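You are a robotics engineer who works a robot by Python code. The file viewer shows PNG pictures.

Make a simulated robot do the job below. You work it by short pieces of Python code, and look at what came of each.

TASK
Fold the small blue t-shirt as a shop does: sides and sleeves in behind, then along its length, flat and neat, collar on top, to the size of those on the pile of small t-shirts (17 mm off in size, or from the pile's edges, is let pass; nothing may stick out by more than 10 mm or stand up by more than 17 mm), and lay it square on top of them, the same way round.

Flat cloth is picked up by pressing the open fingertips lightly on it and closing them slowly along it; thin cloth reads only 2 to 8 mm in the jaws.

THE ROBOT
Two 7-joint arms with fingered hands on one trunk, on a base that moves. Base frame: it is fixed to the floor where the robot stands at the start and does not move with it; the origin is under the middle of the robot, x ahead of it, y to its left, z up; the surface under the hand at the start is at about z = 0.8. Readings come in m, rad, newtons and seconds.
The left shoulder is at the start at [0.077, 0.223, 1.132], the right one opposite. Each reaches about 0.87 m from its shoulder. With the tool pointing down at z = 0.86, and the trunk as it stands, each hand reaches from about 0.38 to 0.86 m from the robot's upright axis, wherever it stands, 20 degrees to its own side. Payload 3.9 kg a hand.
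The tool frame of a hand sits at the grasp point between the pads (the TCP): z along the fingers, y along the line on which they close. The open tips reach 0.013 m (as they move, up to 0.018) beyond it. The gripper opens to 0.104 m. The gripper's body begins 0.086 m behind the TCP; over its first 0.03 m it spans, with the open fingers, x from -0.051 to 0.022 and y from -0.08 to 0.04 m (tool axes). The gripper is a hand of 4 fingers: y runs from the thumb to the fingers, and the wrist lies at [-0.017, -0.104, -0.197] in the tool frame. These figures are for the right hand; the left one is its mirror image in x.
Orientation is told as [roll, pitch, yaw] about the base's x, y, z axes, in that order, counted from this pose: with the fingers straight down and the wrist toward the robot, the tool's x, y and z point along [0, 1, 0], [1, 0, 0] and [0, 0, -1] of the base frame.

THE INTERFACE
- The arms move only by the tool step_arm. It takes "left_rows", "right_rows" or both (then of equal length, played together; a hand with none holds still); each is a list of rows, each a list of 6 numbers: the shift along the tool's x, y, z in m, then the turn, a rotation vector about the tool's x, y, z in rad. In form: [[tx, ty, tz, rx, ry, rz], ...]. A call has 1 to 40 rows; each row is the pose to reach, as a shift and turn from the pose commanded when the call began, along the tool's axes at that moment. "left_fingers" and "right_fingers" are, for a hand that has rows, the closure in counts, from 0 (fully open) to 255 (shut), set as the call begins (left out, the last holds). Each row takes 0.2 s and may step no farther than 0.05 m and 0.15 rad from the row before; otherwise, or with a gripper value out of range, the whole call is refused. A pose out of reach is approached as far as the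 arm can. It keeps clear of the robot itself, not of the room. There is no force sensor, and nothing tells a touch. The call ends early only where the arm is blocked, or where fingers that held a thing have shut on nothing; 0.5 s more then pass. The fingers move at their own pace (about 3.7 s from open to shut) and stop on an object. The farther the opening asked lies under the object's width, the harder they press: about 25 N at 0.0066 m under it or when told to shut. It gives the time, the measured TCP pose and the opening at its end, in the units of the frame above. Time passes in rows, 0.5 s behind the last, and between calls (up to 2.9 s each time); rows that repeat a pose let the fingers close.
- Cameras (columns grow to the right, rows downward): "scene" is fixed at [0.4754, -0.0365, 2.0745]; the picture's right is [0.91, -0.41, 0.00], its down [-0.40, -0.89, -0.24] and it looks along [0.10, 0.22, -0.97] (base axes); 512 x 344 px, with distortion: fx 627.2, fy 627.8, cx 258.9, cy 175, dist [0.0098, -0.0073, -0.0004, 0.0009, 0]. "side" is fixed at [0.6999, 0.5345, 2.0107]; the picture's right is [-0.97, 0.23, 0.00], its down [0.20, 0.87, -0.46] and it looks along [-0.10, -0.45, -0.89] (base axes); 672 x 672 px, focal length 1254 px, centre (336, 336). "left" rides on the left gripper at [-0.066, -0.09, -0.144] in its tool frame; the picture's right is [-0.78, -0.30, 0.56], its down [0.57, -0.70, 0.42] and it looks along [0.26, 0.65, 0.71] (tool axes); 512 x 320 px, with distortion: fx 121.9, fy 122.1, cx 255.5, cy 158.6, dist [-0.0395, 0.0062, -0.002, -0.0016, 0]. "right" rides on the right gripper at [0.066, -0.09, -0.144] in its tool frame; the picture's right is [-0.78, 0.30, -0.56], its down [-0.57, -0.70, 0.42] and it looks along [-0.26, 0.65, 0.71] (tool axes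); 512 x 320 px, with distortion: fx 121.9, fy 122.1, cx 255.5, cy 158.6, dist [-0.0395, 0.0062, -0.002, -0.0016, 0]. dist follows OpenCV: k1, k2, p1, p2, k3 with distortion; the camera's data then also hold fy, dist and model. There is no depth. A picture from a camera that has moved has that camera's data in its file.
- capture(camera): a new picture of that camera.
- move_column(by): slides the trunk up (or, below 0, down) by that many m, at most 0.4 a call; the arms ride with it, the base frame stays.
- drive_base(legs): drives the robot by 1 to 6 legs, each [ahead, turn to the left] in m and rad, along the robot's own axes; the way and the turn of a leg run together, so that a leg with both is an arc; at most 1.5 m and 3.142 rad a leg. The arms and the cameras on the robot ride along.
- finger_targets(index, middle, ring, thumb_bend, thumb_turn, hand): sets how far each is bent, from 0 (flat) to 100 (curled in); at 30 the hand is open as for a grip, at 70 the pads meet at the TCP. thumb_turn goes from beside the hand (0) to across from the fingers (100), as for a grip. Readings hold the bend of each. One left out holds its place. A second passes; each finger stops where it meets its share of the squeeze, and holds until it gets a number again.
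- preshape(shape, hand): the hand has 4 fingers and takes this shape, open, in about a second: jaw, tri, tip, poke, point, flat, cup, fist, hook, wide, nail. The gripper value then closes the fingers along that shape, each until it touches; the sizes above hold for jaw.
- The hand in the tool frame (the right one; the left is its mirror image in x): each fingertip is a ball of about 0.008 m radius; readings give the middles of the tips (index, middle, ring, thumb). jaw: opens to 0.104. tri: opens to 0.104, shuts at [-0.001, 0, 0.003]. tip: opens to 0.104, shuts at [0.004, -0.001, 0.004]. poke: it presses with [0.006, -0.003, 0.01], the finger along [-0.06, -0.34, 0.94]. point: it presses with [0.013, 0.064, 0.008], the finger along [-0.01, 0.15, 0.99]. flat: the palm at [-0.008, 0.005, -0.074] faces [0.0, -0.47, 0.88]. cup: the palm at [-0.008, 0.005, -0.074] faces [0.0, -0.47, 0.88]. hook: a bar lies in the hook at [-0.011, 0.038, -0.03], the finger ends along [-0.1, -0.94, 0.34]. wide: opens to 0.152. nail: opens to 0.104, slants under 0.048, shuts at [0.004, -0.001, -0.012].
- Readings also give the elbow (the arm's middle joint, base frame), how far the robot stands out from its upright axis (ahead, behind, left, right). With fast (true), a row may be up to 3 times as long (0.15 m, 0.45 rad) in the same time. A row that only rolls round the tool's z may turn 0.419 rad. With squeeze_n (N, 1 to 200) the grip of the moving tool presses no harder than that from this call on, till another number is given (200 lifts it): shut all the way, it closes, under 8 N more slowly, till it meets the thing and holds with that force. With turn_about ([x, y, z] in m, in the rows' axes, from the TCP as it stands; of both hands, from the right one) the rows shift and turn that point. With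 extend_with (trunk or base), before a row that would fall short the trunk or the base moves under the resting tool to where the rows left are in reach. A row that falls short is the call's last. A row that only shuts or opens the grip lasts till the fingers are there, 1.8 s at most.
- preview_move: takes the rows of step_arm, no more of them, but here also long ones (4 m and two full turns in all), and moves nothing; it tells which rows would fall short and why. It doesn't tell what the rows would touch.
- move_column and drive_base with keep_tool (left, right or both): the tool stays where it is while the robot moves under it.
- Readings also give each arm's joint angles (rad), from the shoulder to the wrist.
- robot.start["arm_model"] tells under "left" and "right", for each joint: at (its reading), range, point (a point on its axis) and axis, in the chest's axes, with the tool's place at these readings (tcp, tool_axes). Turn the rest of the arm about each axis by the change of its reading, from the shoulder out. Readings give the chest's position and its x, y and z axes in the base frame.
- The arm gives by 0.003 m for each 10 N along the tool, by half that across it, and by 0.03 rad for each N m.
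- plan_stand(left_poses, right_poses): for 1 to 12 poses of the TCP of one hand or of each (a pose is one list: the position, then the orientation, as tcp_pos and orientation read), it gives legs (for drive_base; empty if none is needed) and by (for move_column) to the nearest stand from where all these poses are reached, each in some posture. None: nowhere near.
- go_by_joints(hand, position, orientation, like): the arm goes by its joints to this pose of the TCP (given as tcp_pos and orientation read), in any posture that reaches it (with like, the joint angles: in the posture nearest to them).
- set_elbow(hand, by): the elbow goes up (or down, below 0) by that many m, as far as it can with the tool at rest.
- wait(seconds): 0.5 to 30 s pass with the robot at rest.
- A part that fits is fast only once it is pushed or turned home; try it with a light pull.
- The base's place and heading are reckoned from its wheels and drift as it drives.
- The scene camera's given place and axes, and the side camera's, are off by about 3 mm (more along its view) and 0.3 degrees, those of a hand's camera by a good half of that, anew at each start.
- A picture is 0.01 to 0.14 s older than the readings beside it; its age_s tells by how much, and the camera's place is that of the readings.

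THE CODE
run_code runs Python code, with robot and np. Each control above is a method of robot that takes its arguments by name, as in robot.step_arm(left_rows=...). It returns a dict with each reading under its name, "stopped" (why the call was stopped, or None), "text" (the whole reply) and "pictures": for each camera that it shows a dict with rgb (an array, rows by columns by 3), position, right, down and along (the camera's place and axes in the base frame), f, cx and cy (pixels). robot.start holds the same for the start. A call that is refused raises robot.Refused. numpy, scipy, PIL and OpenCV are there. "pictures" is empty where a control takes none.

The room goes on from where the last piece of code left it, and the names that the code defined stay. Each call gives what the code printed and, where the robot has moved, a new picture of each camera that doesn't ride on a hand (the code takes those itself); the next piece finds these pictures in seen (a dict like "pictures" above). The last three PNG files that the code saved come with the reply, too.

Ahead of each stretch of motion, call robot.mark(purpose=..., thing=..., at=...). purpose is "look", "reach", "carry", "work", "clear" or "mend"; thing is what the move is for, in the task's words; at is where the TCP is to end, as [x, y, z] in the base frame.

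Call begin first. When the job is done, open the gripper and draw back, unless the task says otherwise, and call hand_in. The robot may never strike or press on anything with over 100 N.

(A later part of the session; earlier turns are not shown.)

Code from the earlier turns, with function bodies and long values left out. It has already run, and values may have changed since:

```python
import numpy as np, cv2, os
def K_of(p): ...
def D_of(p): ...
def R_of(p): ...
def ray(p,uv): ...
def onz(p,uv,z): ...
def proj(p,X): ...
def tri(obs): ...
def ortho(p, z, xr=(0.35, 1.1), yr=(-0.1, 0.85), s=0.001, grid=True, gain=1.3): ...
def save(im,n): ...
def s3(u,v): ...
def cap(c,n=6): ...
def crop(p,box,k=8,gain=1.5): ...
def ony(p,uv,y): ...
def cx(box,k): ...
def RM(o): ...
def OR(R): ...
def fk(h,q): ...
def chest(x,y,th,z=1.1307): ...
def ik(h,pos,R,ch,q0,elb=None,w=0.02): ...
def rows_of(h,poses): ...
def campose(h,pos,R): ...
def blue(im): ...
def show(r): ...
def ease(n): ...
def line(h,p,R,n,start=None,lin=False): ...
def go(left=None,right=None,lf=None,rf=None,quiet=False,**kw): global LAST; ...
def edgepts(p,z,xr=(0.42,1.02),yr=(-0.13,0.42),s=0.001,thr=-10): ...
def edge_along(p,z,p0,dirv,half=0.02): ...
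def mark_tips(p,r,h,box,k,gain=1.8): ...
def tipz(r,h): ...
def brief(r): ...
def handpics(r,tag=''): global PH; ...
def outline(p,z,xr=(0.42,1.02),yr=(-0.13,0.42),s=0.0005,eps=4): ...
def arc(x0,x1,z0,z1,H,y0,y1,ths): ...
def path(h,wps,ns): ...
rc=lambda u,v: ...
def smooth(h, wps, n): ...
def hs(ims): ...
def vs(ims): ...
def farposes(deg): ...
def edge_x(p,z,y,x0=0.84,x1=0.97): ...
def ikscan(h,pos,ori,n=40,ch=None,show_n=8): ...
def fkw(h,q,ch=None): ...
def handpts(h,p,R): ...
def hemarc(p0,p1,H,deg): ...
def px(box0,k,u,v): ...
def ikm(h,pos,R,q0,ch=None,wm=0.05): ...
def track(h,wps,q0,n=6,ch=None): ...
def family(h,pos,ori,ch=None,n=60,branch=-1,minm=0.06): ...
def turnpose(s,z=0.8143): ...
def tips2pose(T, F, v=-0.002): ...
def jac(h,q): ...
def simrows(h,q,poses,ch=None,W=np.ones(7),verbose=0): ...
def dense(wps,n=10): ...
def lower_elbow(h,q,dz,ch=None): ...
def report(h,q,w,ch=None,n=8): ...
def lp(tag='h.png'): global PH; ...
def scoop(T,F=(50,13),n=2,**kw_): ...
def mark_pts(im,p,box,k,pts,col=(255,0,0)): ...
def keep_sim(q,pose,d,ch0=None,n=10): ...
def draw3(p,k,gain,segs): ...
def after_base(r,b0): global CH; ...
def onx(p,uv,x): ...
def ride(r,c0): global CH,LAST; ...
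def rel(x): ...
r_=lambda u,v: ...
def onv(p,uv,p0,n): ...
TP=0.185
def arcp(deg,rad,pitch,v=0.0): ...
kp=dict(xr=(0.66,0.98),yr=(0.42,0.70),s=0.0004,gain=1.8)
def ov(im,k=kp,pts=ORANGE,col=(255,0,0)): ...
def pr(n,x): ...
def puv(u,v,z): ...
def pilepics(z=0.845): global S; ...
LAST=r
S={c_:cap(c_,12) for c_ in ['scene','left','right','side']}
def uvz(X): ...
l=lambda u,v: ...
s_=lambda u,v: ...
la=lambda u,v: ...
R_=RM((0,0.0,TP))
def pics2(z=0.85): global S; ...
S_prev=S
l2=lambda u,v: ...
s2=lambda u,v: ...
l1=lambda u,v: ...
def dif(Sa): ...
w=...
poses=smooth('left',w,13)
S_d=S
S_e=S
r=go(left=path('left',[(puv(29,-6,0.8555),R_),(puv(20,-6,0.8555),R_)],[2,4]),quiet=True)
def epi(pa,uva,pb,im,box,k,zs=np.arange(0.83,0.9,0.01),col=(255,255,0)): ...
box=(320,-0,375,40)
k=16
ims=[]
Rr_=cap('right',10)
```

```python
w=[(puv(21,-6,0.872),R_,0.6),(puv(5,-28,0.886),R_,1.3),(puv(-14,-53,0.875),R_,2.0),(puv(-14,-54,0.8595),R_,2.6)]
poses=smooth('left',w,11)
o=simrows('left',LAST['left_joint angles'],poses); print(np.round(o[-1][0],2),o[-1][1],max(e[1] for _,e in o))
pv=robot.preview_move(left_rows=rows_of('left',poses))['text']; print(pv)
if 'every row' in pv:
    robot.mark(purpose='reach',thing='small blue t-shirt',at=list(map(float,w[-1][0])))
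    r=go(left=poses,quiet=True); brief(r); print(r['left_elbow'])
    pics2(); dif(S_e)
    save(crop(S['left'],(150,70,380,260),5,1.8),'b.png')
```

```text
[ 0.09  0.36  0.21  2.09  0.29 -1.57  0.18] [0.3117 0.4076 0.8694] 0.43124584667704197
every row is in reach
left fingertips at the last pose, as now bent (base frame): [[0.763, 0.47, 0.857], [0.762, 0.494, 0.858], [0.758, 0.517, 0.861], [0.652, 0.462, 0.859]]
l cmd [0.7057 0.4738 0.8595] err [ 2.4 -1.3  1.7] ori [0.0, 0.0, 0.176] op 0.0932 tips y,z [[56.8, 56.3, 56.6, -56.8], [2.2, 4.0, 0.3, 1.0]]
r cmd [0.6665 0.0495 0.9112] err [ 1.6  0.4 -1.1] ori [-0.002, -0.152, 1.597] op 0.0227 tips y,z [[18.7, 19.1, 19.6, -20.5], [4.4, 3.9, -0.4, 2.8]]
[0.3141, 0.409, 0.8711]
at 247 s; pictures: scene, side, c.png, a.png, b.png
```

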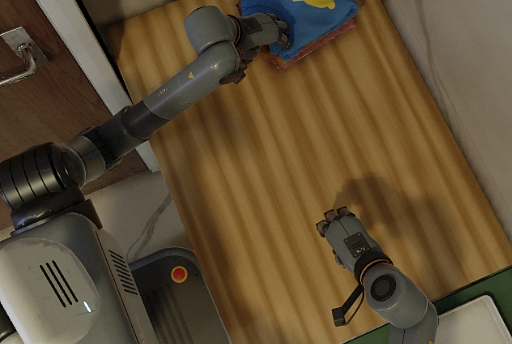

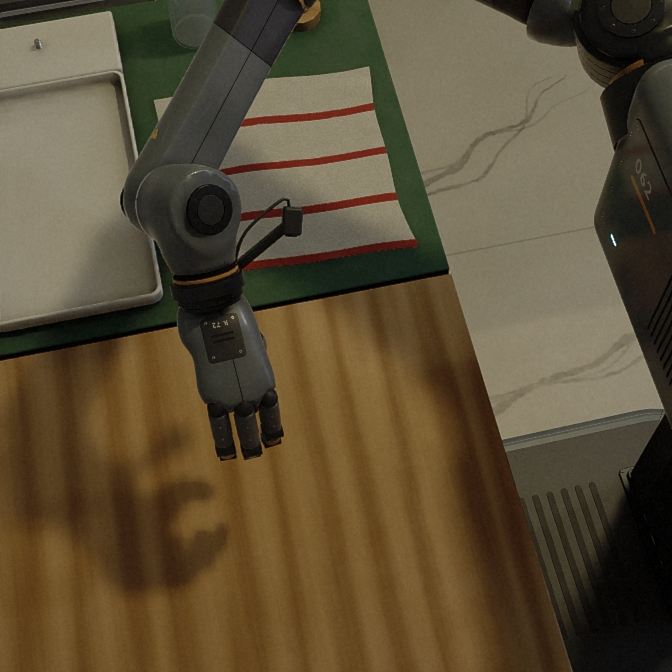

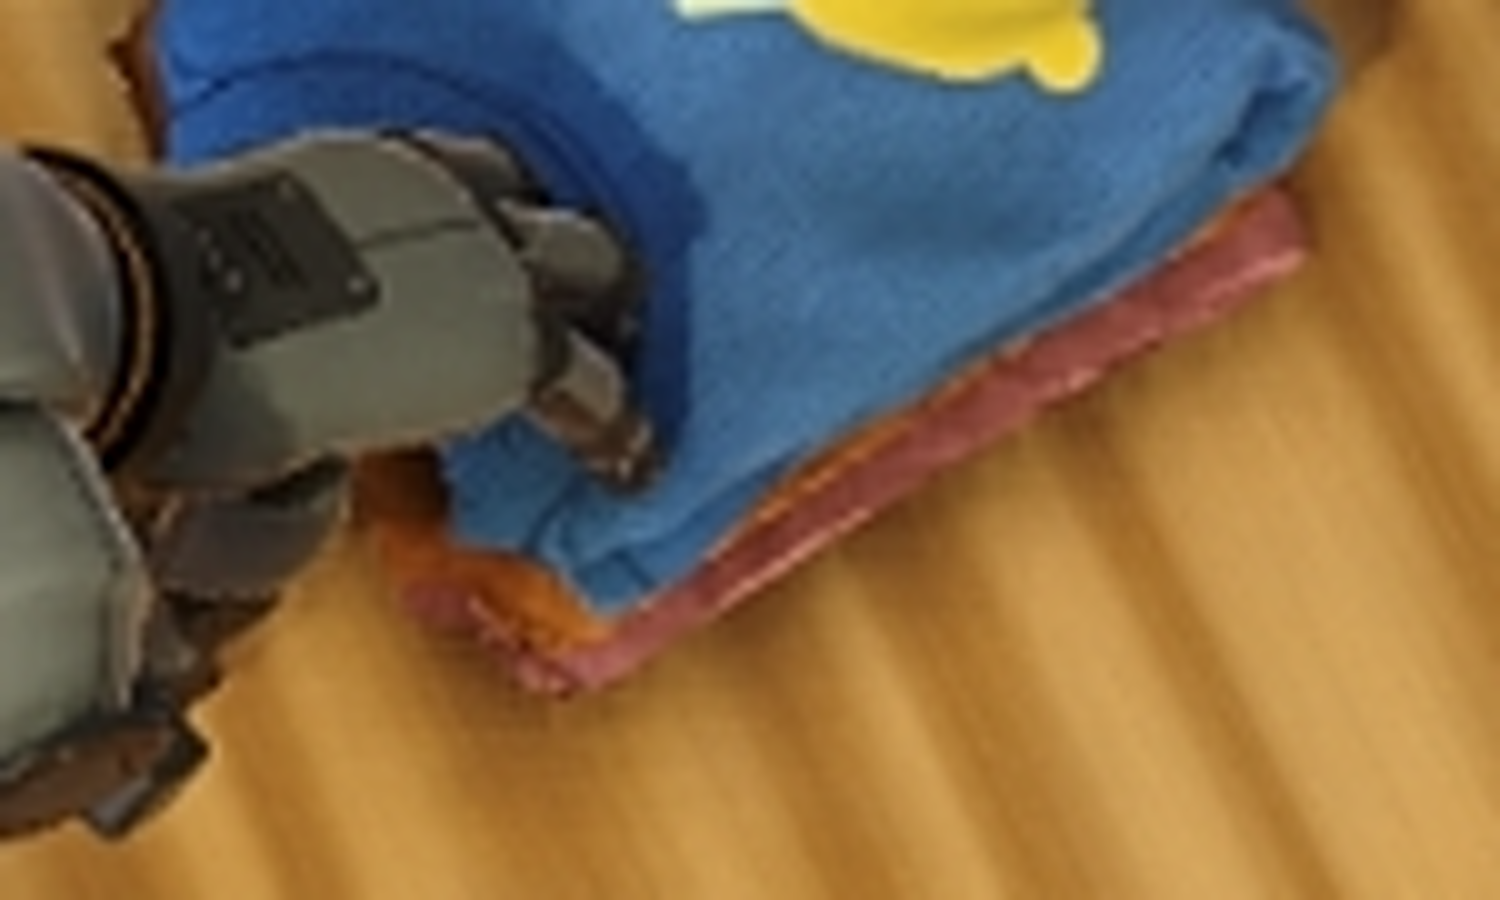

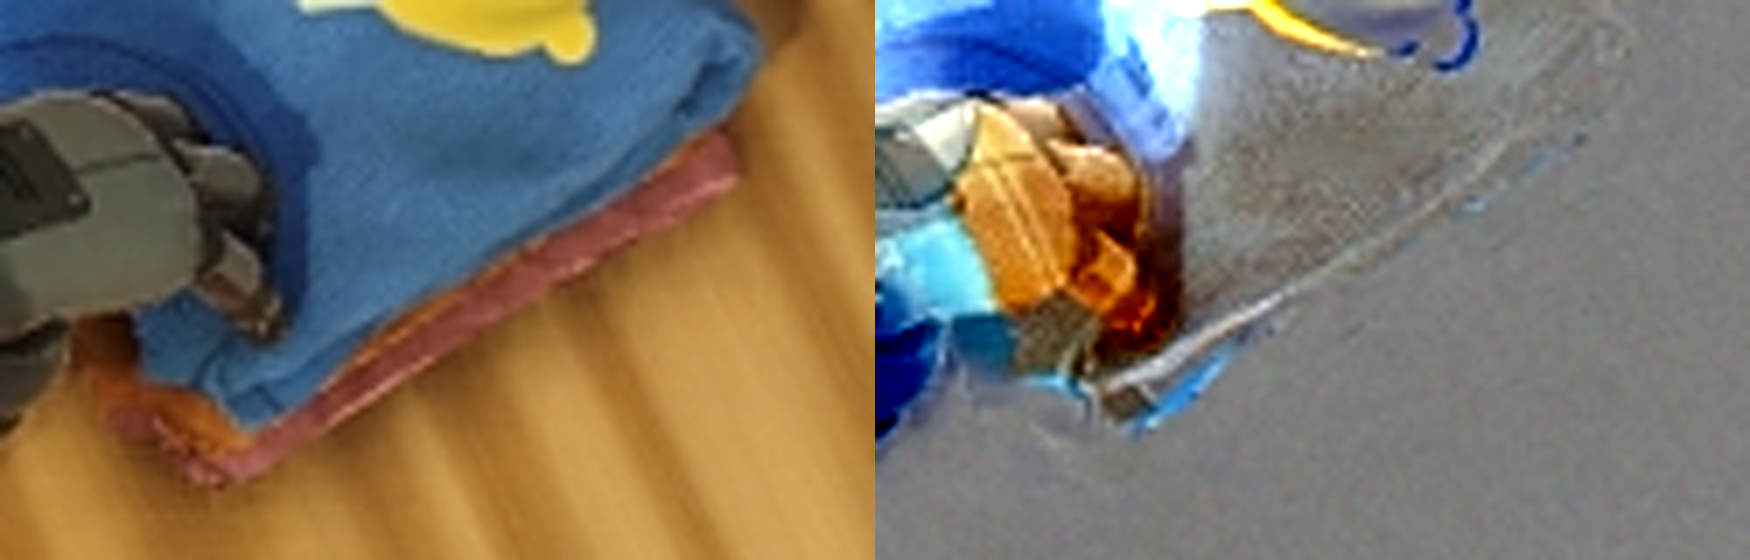

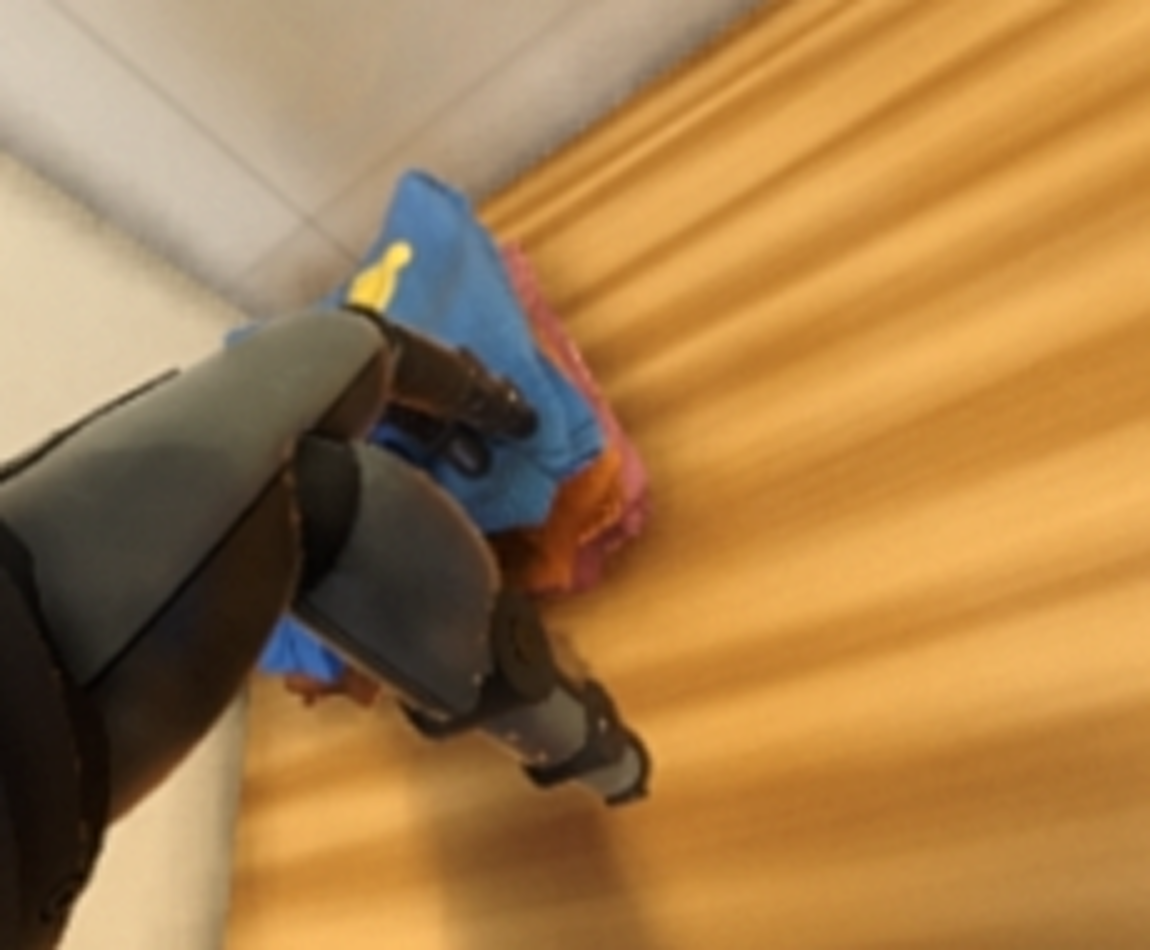

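```python
S_f=S
tg=puv(-24,-60,0.8595)
robot.mark(purpose='work',thing='small blue t-shirt',at=list(map(float,tg)))
r=go(left=line('left',tg,R_,5,lin=True),quiet=True); brief(r)
pics2(); dif(S_f)
save(crop(S['left'],(150,70,380,260),5,1.8),'b.png')
```

```text
l cmd [0.6969 0.4661 0.8595] err [ 2.  -1.   2.1] ori [0.0, -0.002, 0.176] op 0.0932 tips y,z [[57.0, 57.2, 56.6, -56.8], [2.0, 3.3, 0.3, 1.0]]
r cmd [0.6665 0.0495 0.9112] err [ 1.6  0.5 -1.1] ori [-0.002, -0.152, 1.597] op 0.0227 tips y,z [[18.7, 19.1, 19.6, -20.5], [4.4, 3.9, -0.4, 2.8]]
at 249 s; pictures: scene, side, c.png, a.png, b.png
```

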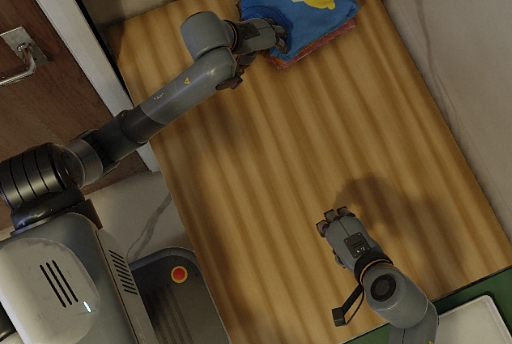

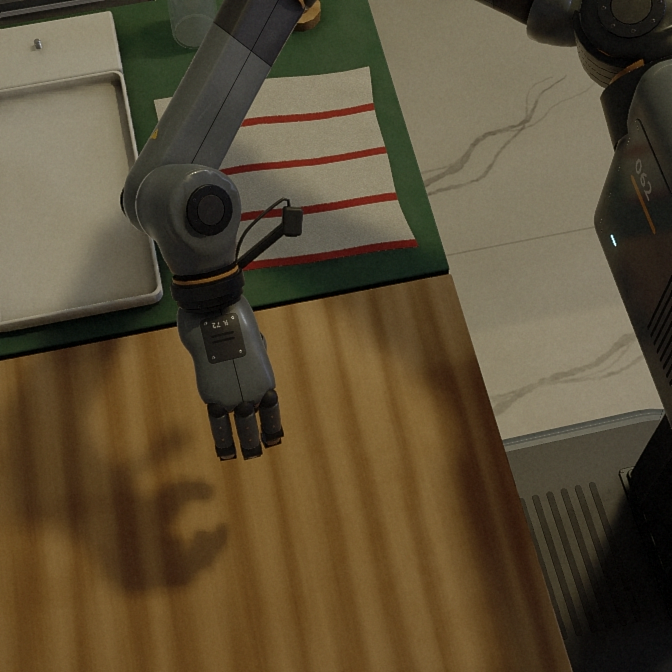

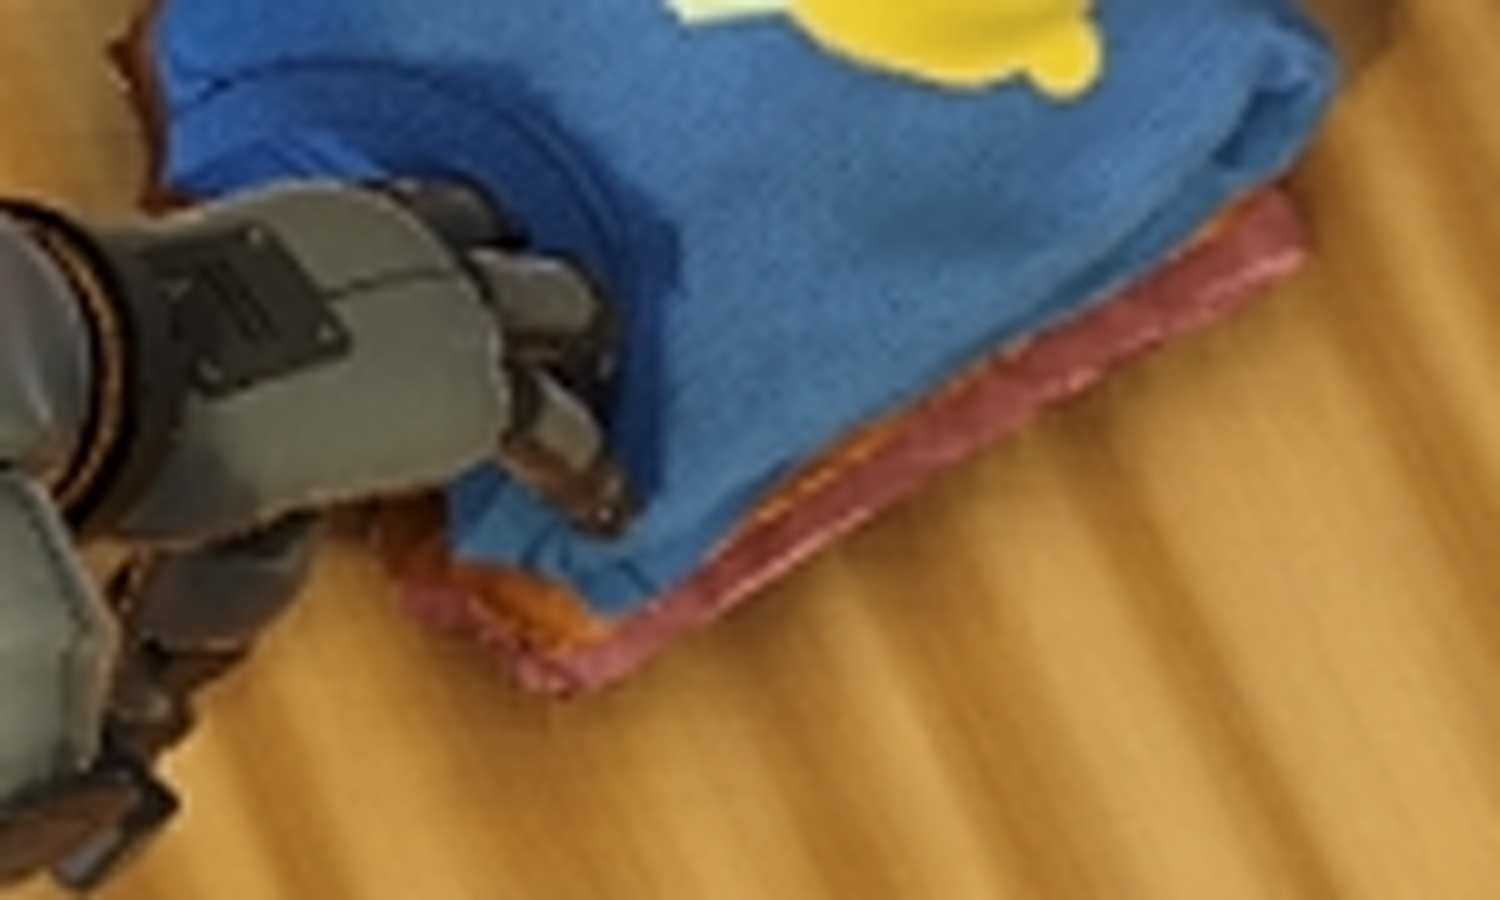

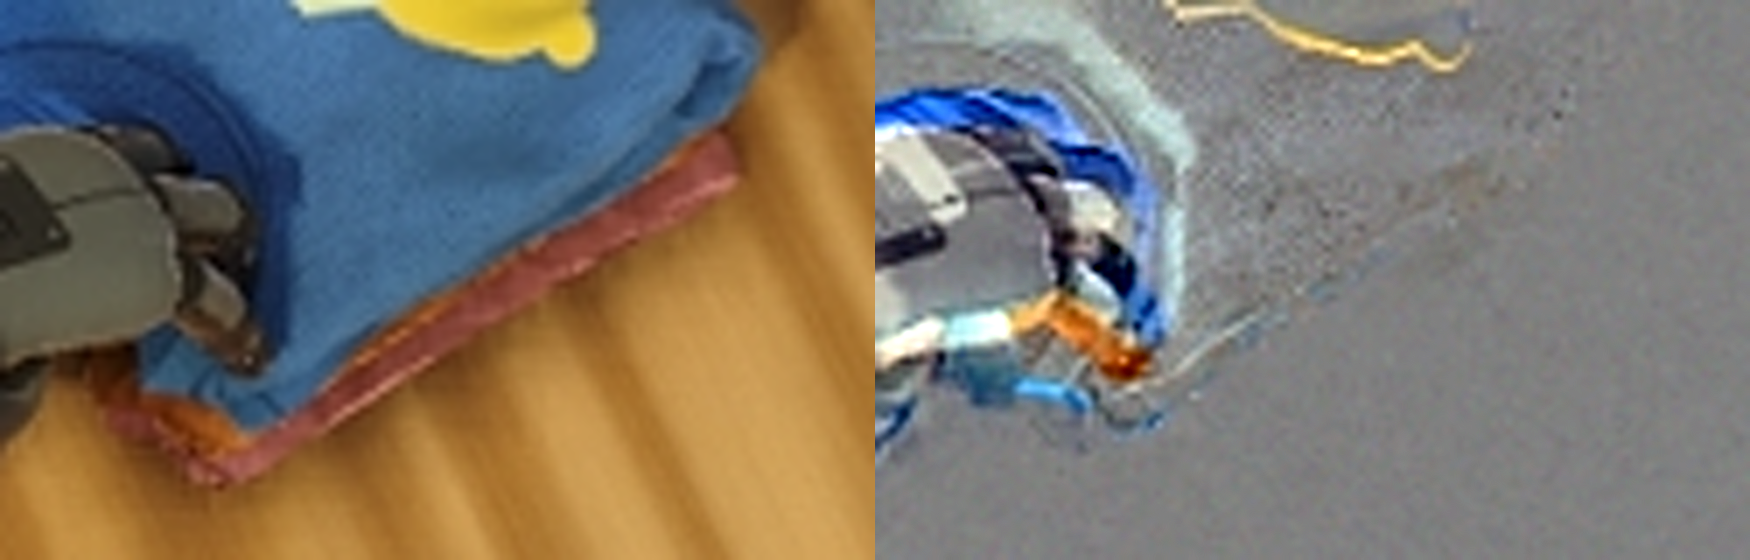

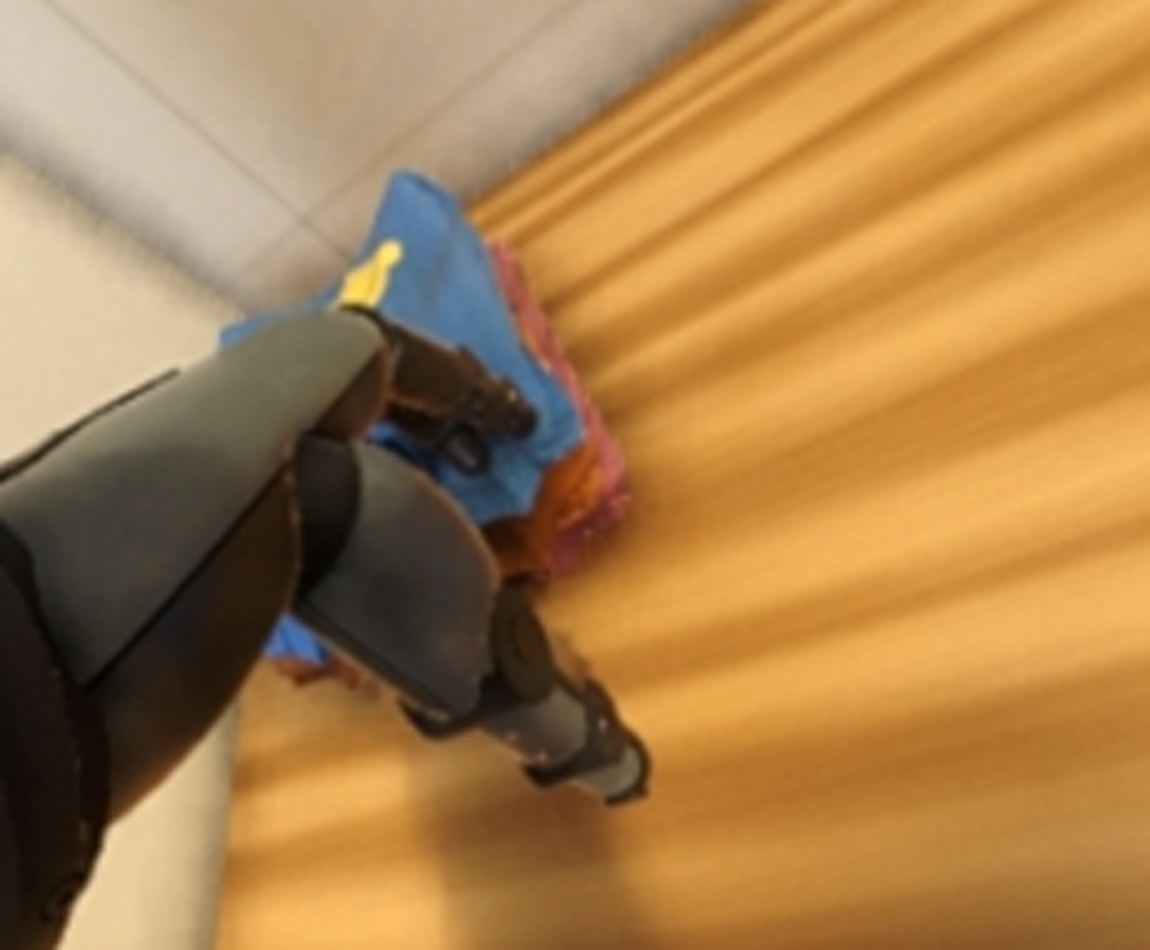

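```python
S_g=S
Rp_=RM((0,0.15,TP))
w=[(puv(-22,-60,0.885),R_,0.6),(puv(60,-60,0.915),RM((0,0.08,TP)),1.5),(puv(148,-59,0.912),Rp_,2.4),(puv(155,-59,0.893),Rp_,2.9),(puv(155,-59,0.863),Rp_,4.0)]
poses=smooth('left',w,18)
o=simrows('left',LAST['left_joint angles'],poses); print(np.round(o[-1][0],2),o[-1][1],max(e[1] for _,e in o))
pv=robot.preview_move(left_rows=rows_of('left',poses))['text']; print(pv)
if 'every row' in pv:
    robot.mark(purpose='work',thing='small blue t-shirt',at=list(map(float,w[-1][0])))
    r=go(left=poses,quiet=True); brief(r); print(r['left_elbow'])
    pics2(); dif(S_g)
    save(crop(S['left'],(170,90,512,320),4,1.8),'b.png')
```

```text
[ 0.7   0.52  0.05  1.2   0.38 -1.45  0.15] [0.4732 0.4203 0.9701] 0.42931571707034416
every row is in reach
left fingertips at the last pose, as now bent (base frame): [[0.932, 0.496, 0.854], [0.928, 0.519, 0.853], [0.924, 0.541, 0.857], [0.819, 0.488, 0.872]]
l cmd [0.8727 0.5    0.863 ] err [ 3.  -1.4  3.6] ori [0.002, 0.143, 0.183] op 0.0929 tips y,z [[57.0, 55.5, 57.1, -56.8], [2.0, 4.6, 0.9, 1.0]]
r cmd [0.6665 0.0495 0.9112] err [ 1.5  0.3 -1. ] ori [-0.002, -0.152, 1.597] op 0.0227 tips y,z [[18.7, 19.1, 19.6, -20.5], [4.4, 3.9, -0.4, 2.8]]
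[0.475, 0.4191, 0.9719]
at 253 s; pictures: scene, side, c.png, a.png, b.png
```

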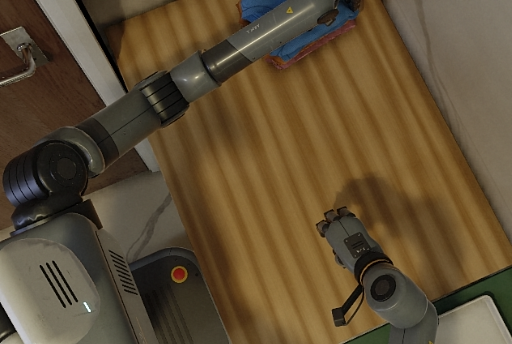

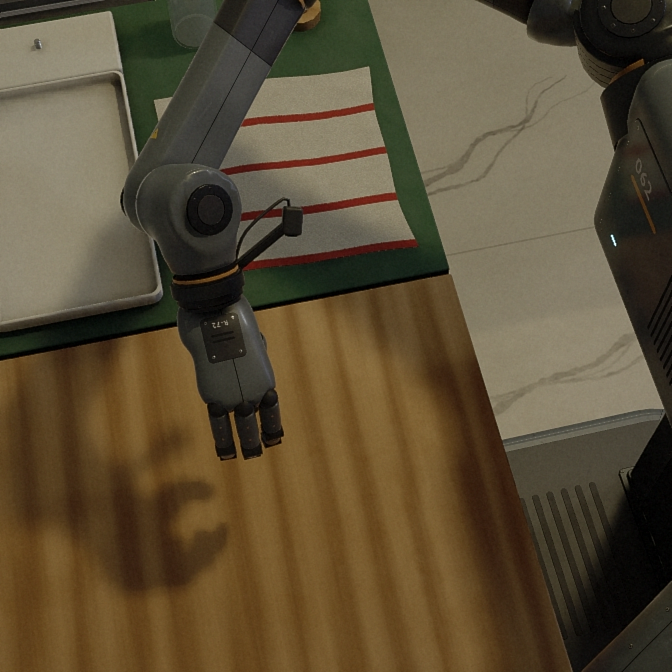

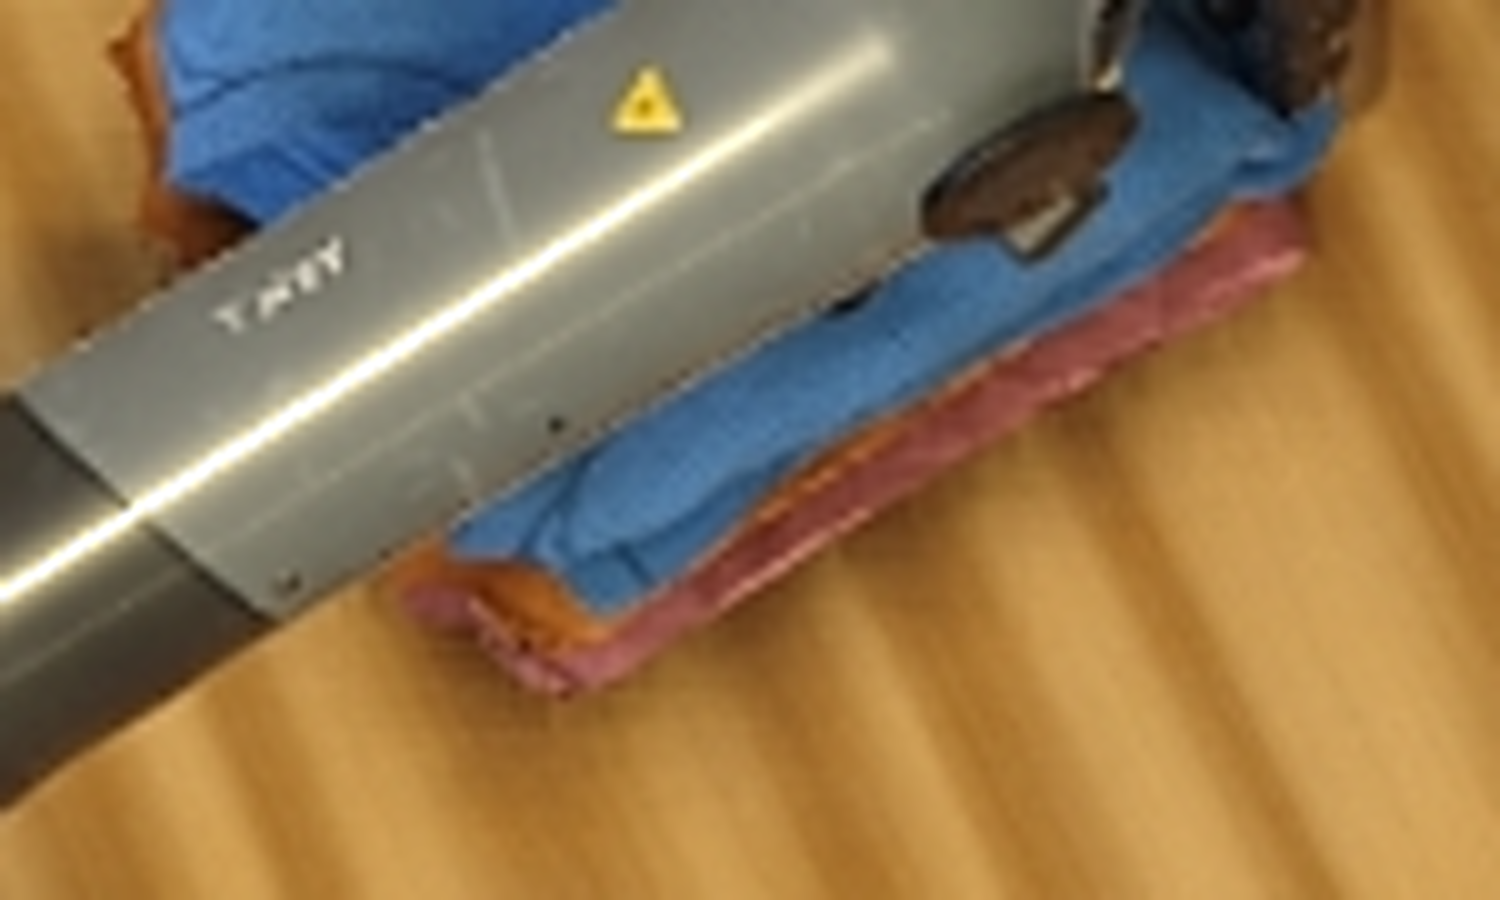

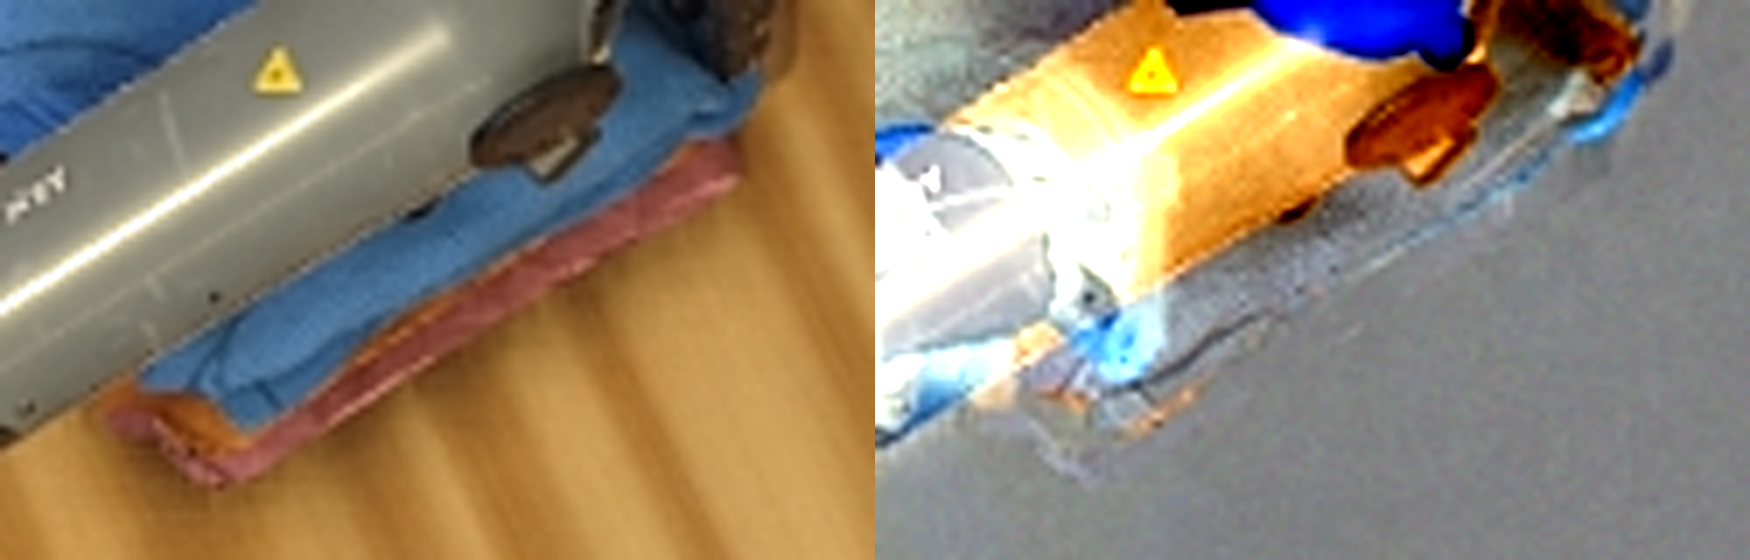

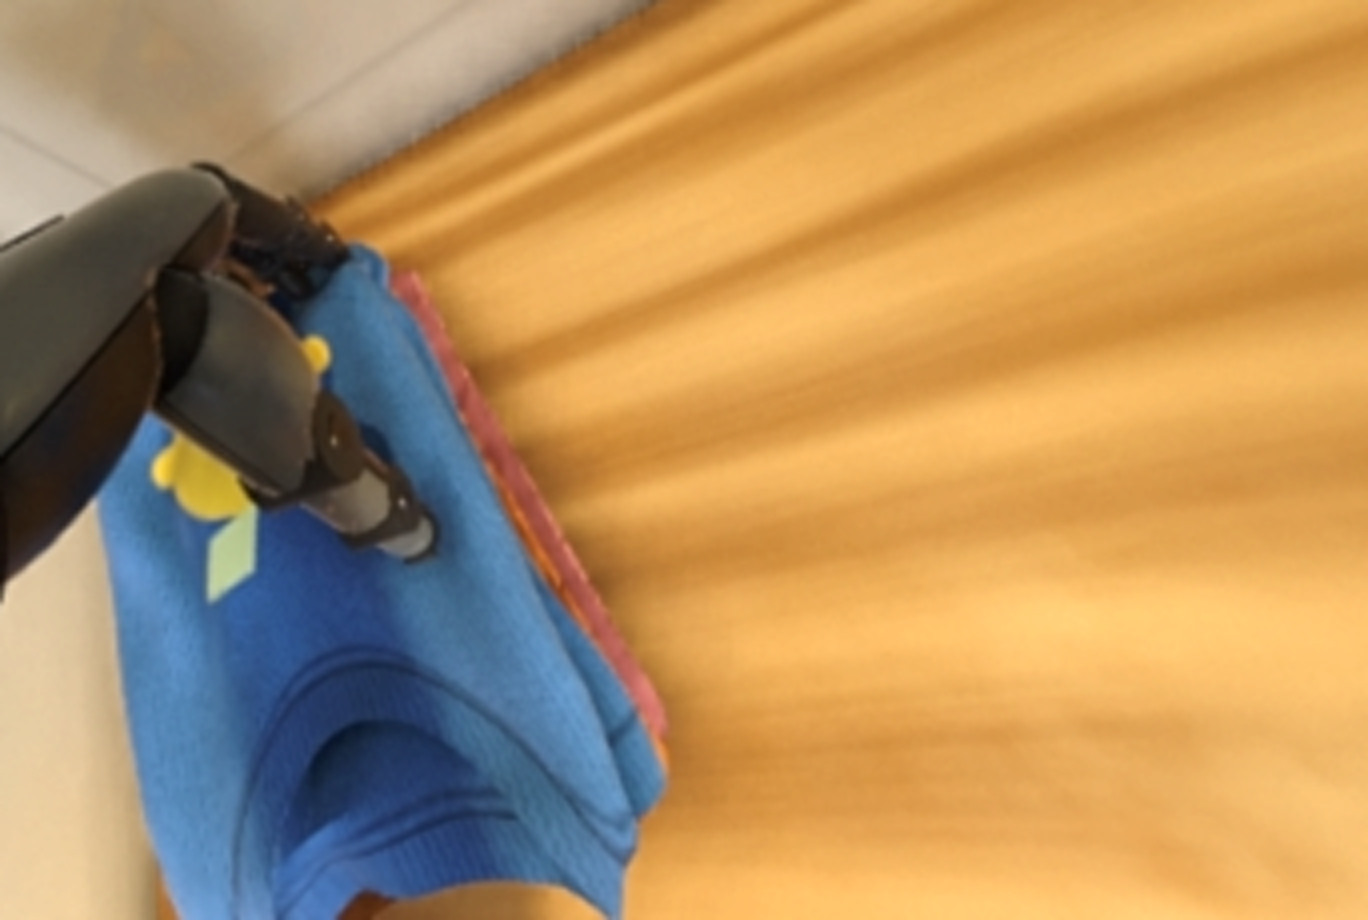

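```python
S_h=S
w=[(puv(155,-59,0.895),Rp_,0.9),(puv(153,-35,0.915),Rp_,1.5),(puv(153,30,0.917),Rp_,2.4),(puv(153,42,0.908),Rp_,2.9)]
poses=smooth('left',w,11)
o=simrows('left',LAST['left_joint angles'],poses); print(np.round(o[-1][0],2),o[-1][1],max(e[1] for _,e in o))
pv=robot.preview_move(left_rows=rows_of('left',poses))['text']; print(pv)
if 'every row' in pv:
    robot.mark(purpose='reach',thing='small blue t-shirt',at=list(map(float,w[-1][0])))
    r=go(left=poses,quiet=True); brief(r); print(r['left_elbow'])
    pics2(); dif(S_g)
    save(crop(S['left'],(170,90,512,320),4,1.8),'b.png')
```

```text
[ 0.76  0.69  0.15  1.07  0.5  -1.48 -0.03] [0.476  0.4584 1.0092] 0.4583917607885206
every row is in reach
left fingertips at the last pose, as now bent (base frame): [[0.912, 0.595, 0.899], [0.907, 0.618, 0.898], [0.904, 0.642, 0.902], [0.799, 0.587, 0.916]]
l cmd [0.8522 0.5989 0.908 ] err [ 2.2 -1.2  1.2] ori [-0.002, 0.145, 0.183] op 0.0929 tips y,z [[56.1, 57.1, 57.1, -56.8], [3.2, 3.9, 0.9, 1.0]]
r cmd [0.6665 0.0495 0.9112] err [ 1.8  0.5 -1.2] ori [-0.002, -0.152, 1.597] op 0.0227 tips y,z [[18.7, 19.1, 19.6, -20.5], [4.4, 3.9, -0.4, 2.8]]
[0.4769, 0.458, 1.0101]
at 255 s; pictures: scene, side, c.png, a.png, b.png
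```

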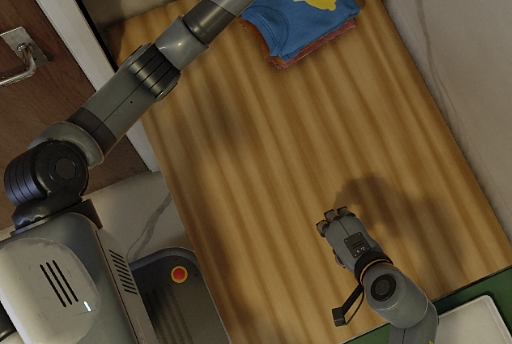

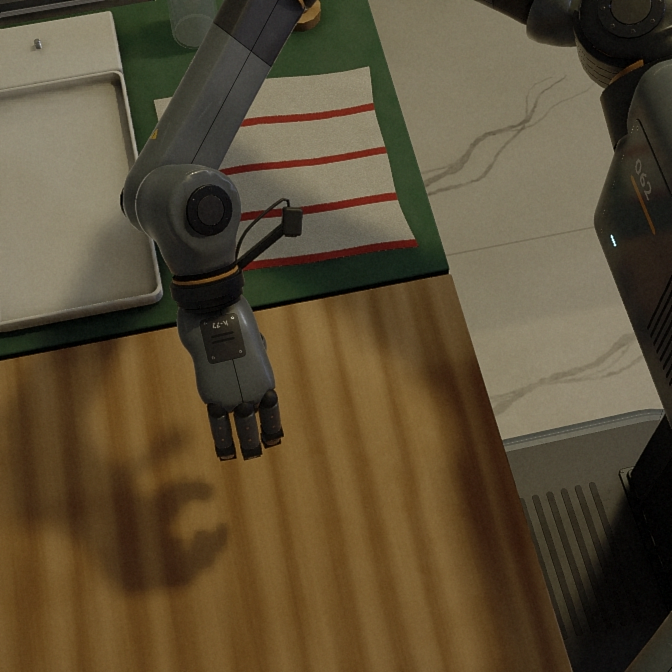

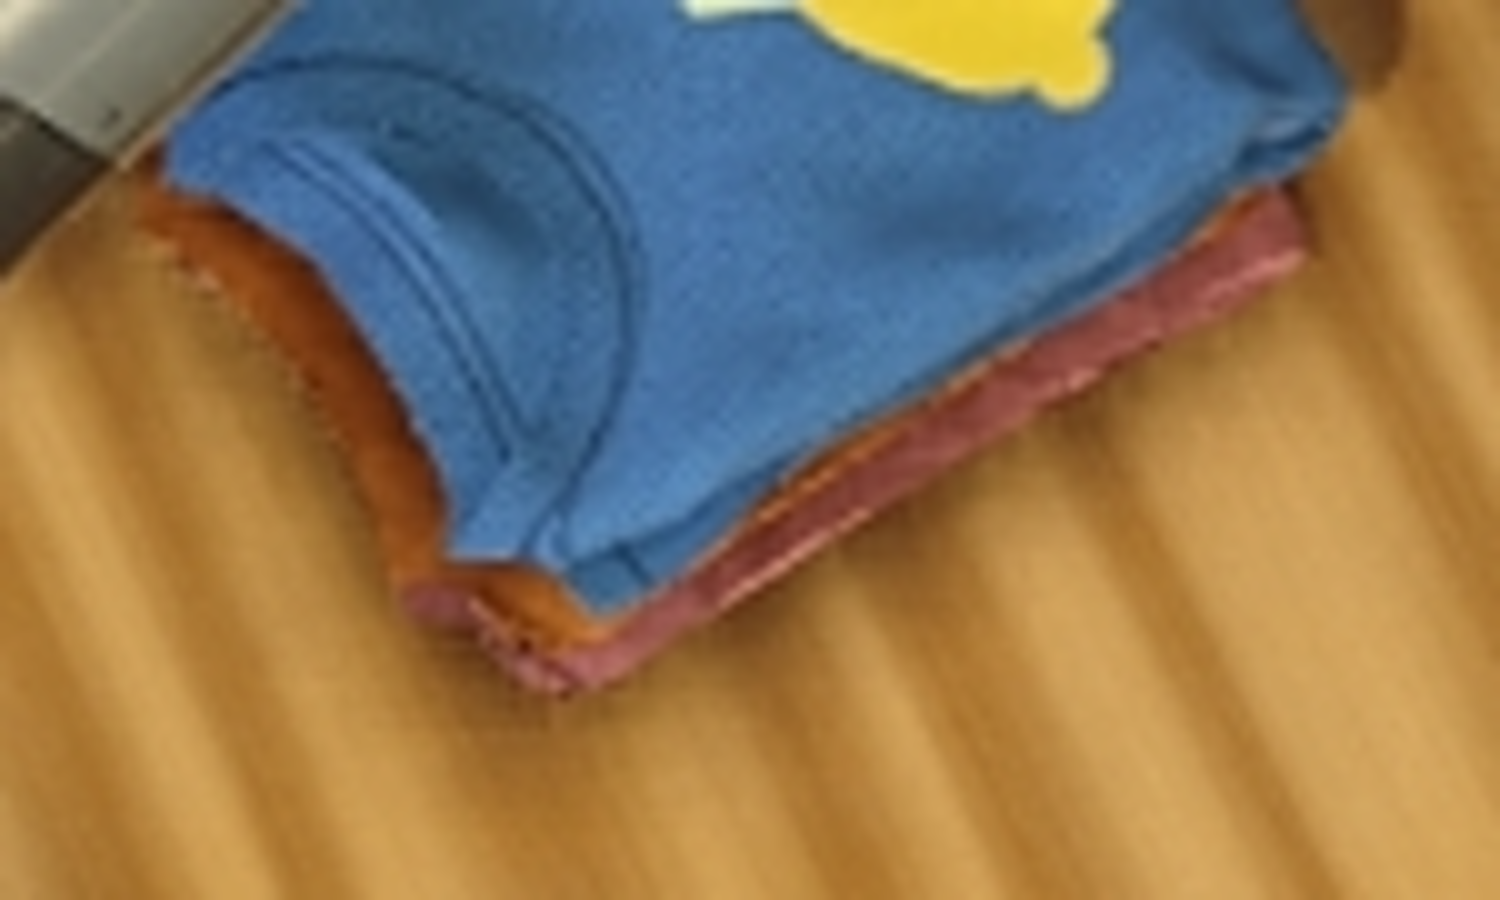

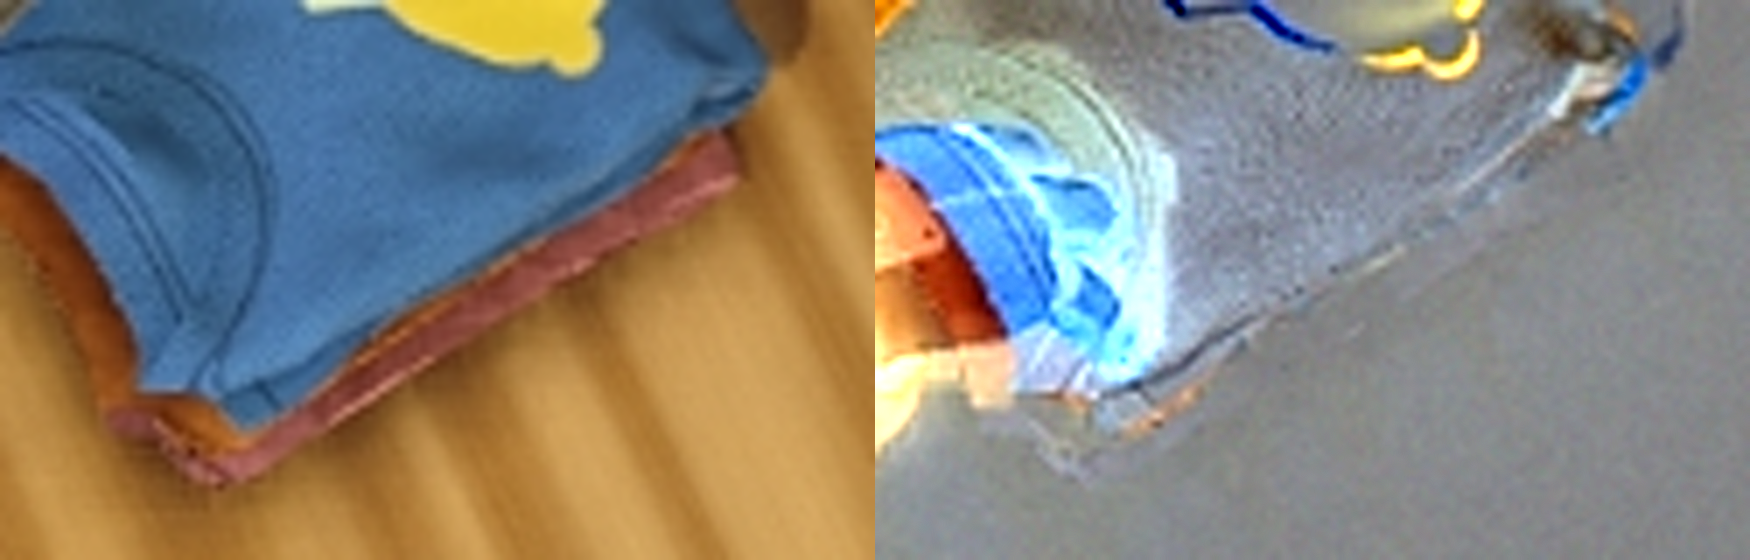

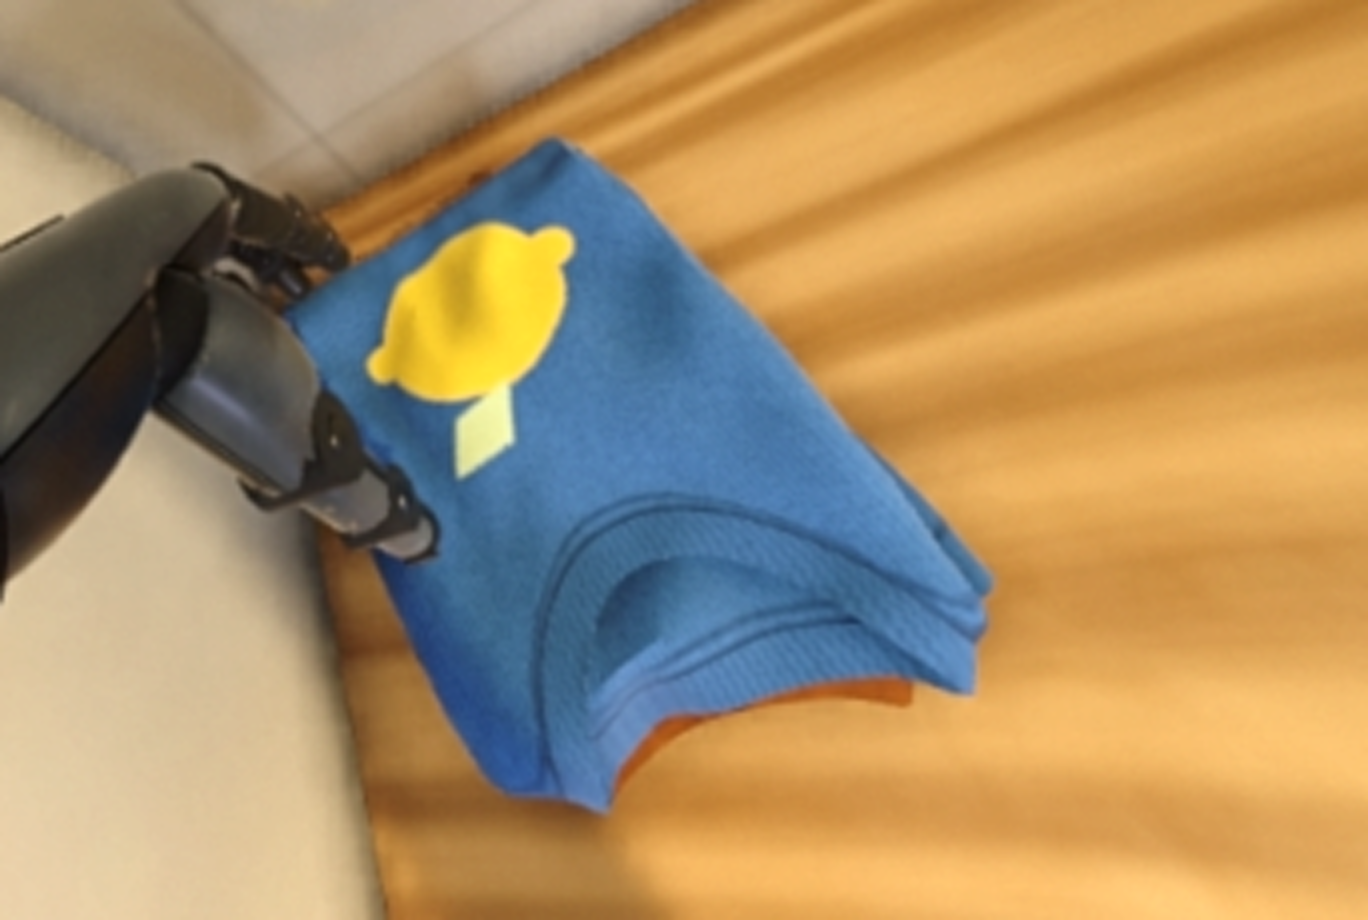

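```python
S_i=S
l2=lambda u,v:(S['left'],px((170,90),4,u,v)); s2=lambda u,v:(S['scene'],px((225,0),10,u,v))
F={'fold R':[l2(556,139),s2(1345,95)],'nub R':[l2(553,245),s2(1070,75)],'tip R':[l2(973,693),s2(448,555)],'tip L':[l2(603,811),s2(168,183)],
   'hem R':[l2(993,582),s2(605,613)],'shoulder R':[l2(984,622),s2(560,566)],'or tip R':[l2(911,705),s2(395,582)],'seam end':[l2(856,620),s2(508,462)]}
for k_,o in F.items():
    X,res=tri(o); print(k_,np.round(X,4),uvz(X),res)
for z in (0.85,0.86,0.87):
    print(z,'far',[uvz(onz(S['left'],px((170,90),4,*p),z))[:2].tolist() for p in [(556,139),(500,172),(430,220),(350,268),(285,315)]],'left',[uvz(onz(S['left'],px((170,90),4,*p),z))[:2].tolist() for p in [(378,560),(420,660),(470,755),(500,792)]])
print([uvz(onz(S['scene'],px((225,0),10,*p),0.858)).tolist() for p in [(1348,100),(1325,50),(1297,0)]])
save(hs([ov(ortho(S['left'],0.858,**kp)),ov(ortho(S['scene'],0.855,**kp))]),'a.png')
```

```text
fold R [0.9456 0.4903 0.8464] [224.9 -82.  846.4] [0.0016, 0.0016]
nub R [0.89   0.514  0.8583] [174.5 -48.5 858.3] [0.0011, 0.0011]
tip R [0.7255 0.4711 0.8503] [  5.  -60.4 850.3] [0.0004, 0.0004]
tip L [0.7061 0.5749 0.8502] [  5.   45.3 850.2] [0.001, 0.001]
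hem R [0.749  0.4493 0.845 ] [ 24.1 -86.1 845. ] [0.0033, 0.0033]
shoulder R [0.743  0.4592 0.8543] [ 20.  -75.2 854.3] [0.0031, 0.0031]
or tip R [0.7168 0.4805 0.8266] [ -1.8 -49.5 826.6] [0.0013, 0.0013]
seam end [0.7452 0.4855 0.8509] [ 27.  -49.8 850.9] [0.0011, 0.0011]
0.85 far [[220.8, -81.3], [224.6, -52.2], [226.3, -10.8], [232.1, 39.5], [232.7, 87.2]] left [[99.4, 88.5], [60.6, 87.4], [28.5, 82.7], [16.6, 77.3]]
0.86 far [[214.6, -78.7], [218.2, -50.9], [219.8, -11.5], [225.3, 36.4], [225.9, 81.9]] left [[98.8, 83.2], [61.8, 82.1], [31.2, 77.6], [19.8, 72.5]]
0.87 far [[208.3, -76.1], [211.7, -49.7], [213.2, -12.2], [218.4, 33.4], [219.1, 76.7]] left [[98.1, 77.9], [63.0, 76.8], [33.9, 72.6], [23.0, 67.7]]
[[221.1, -86.7, 858.0], [224.1, -74.5, 858.0], [226.3, -61.6, 858.0]]
at 255 s; pictures: a.png
```

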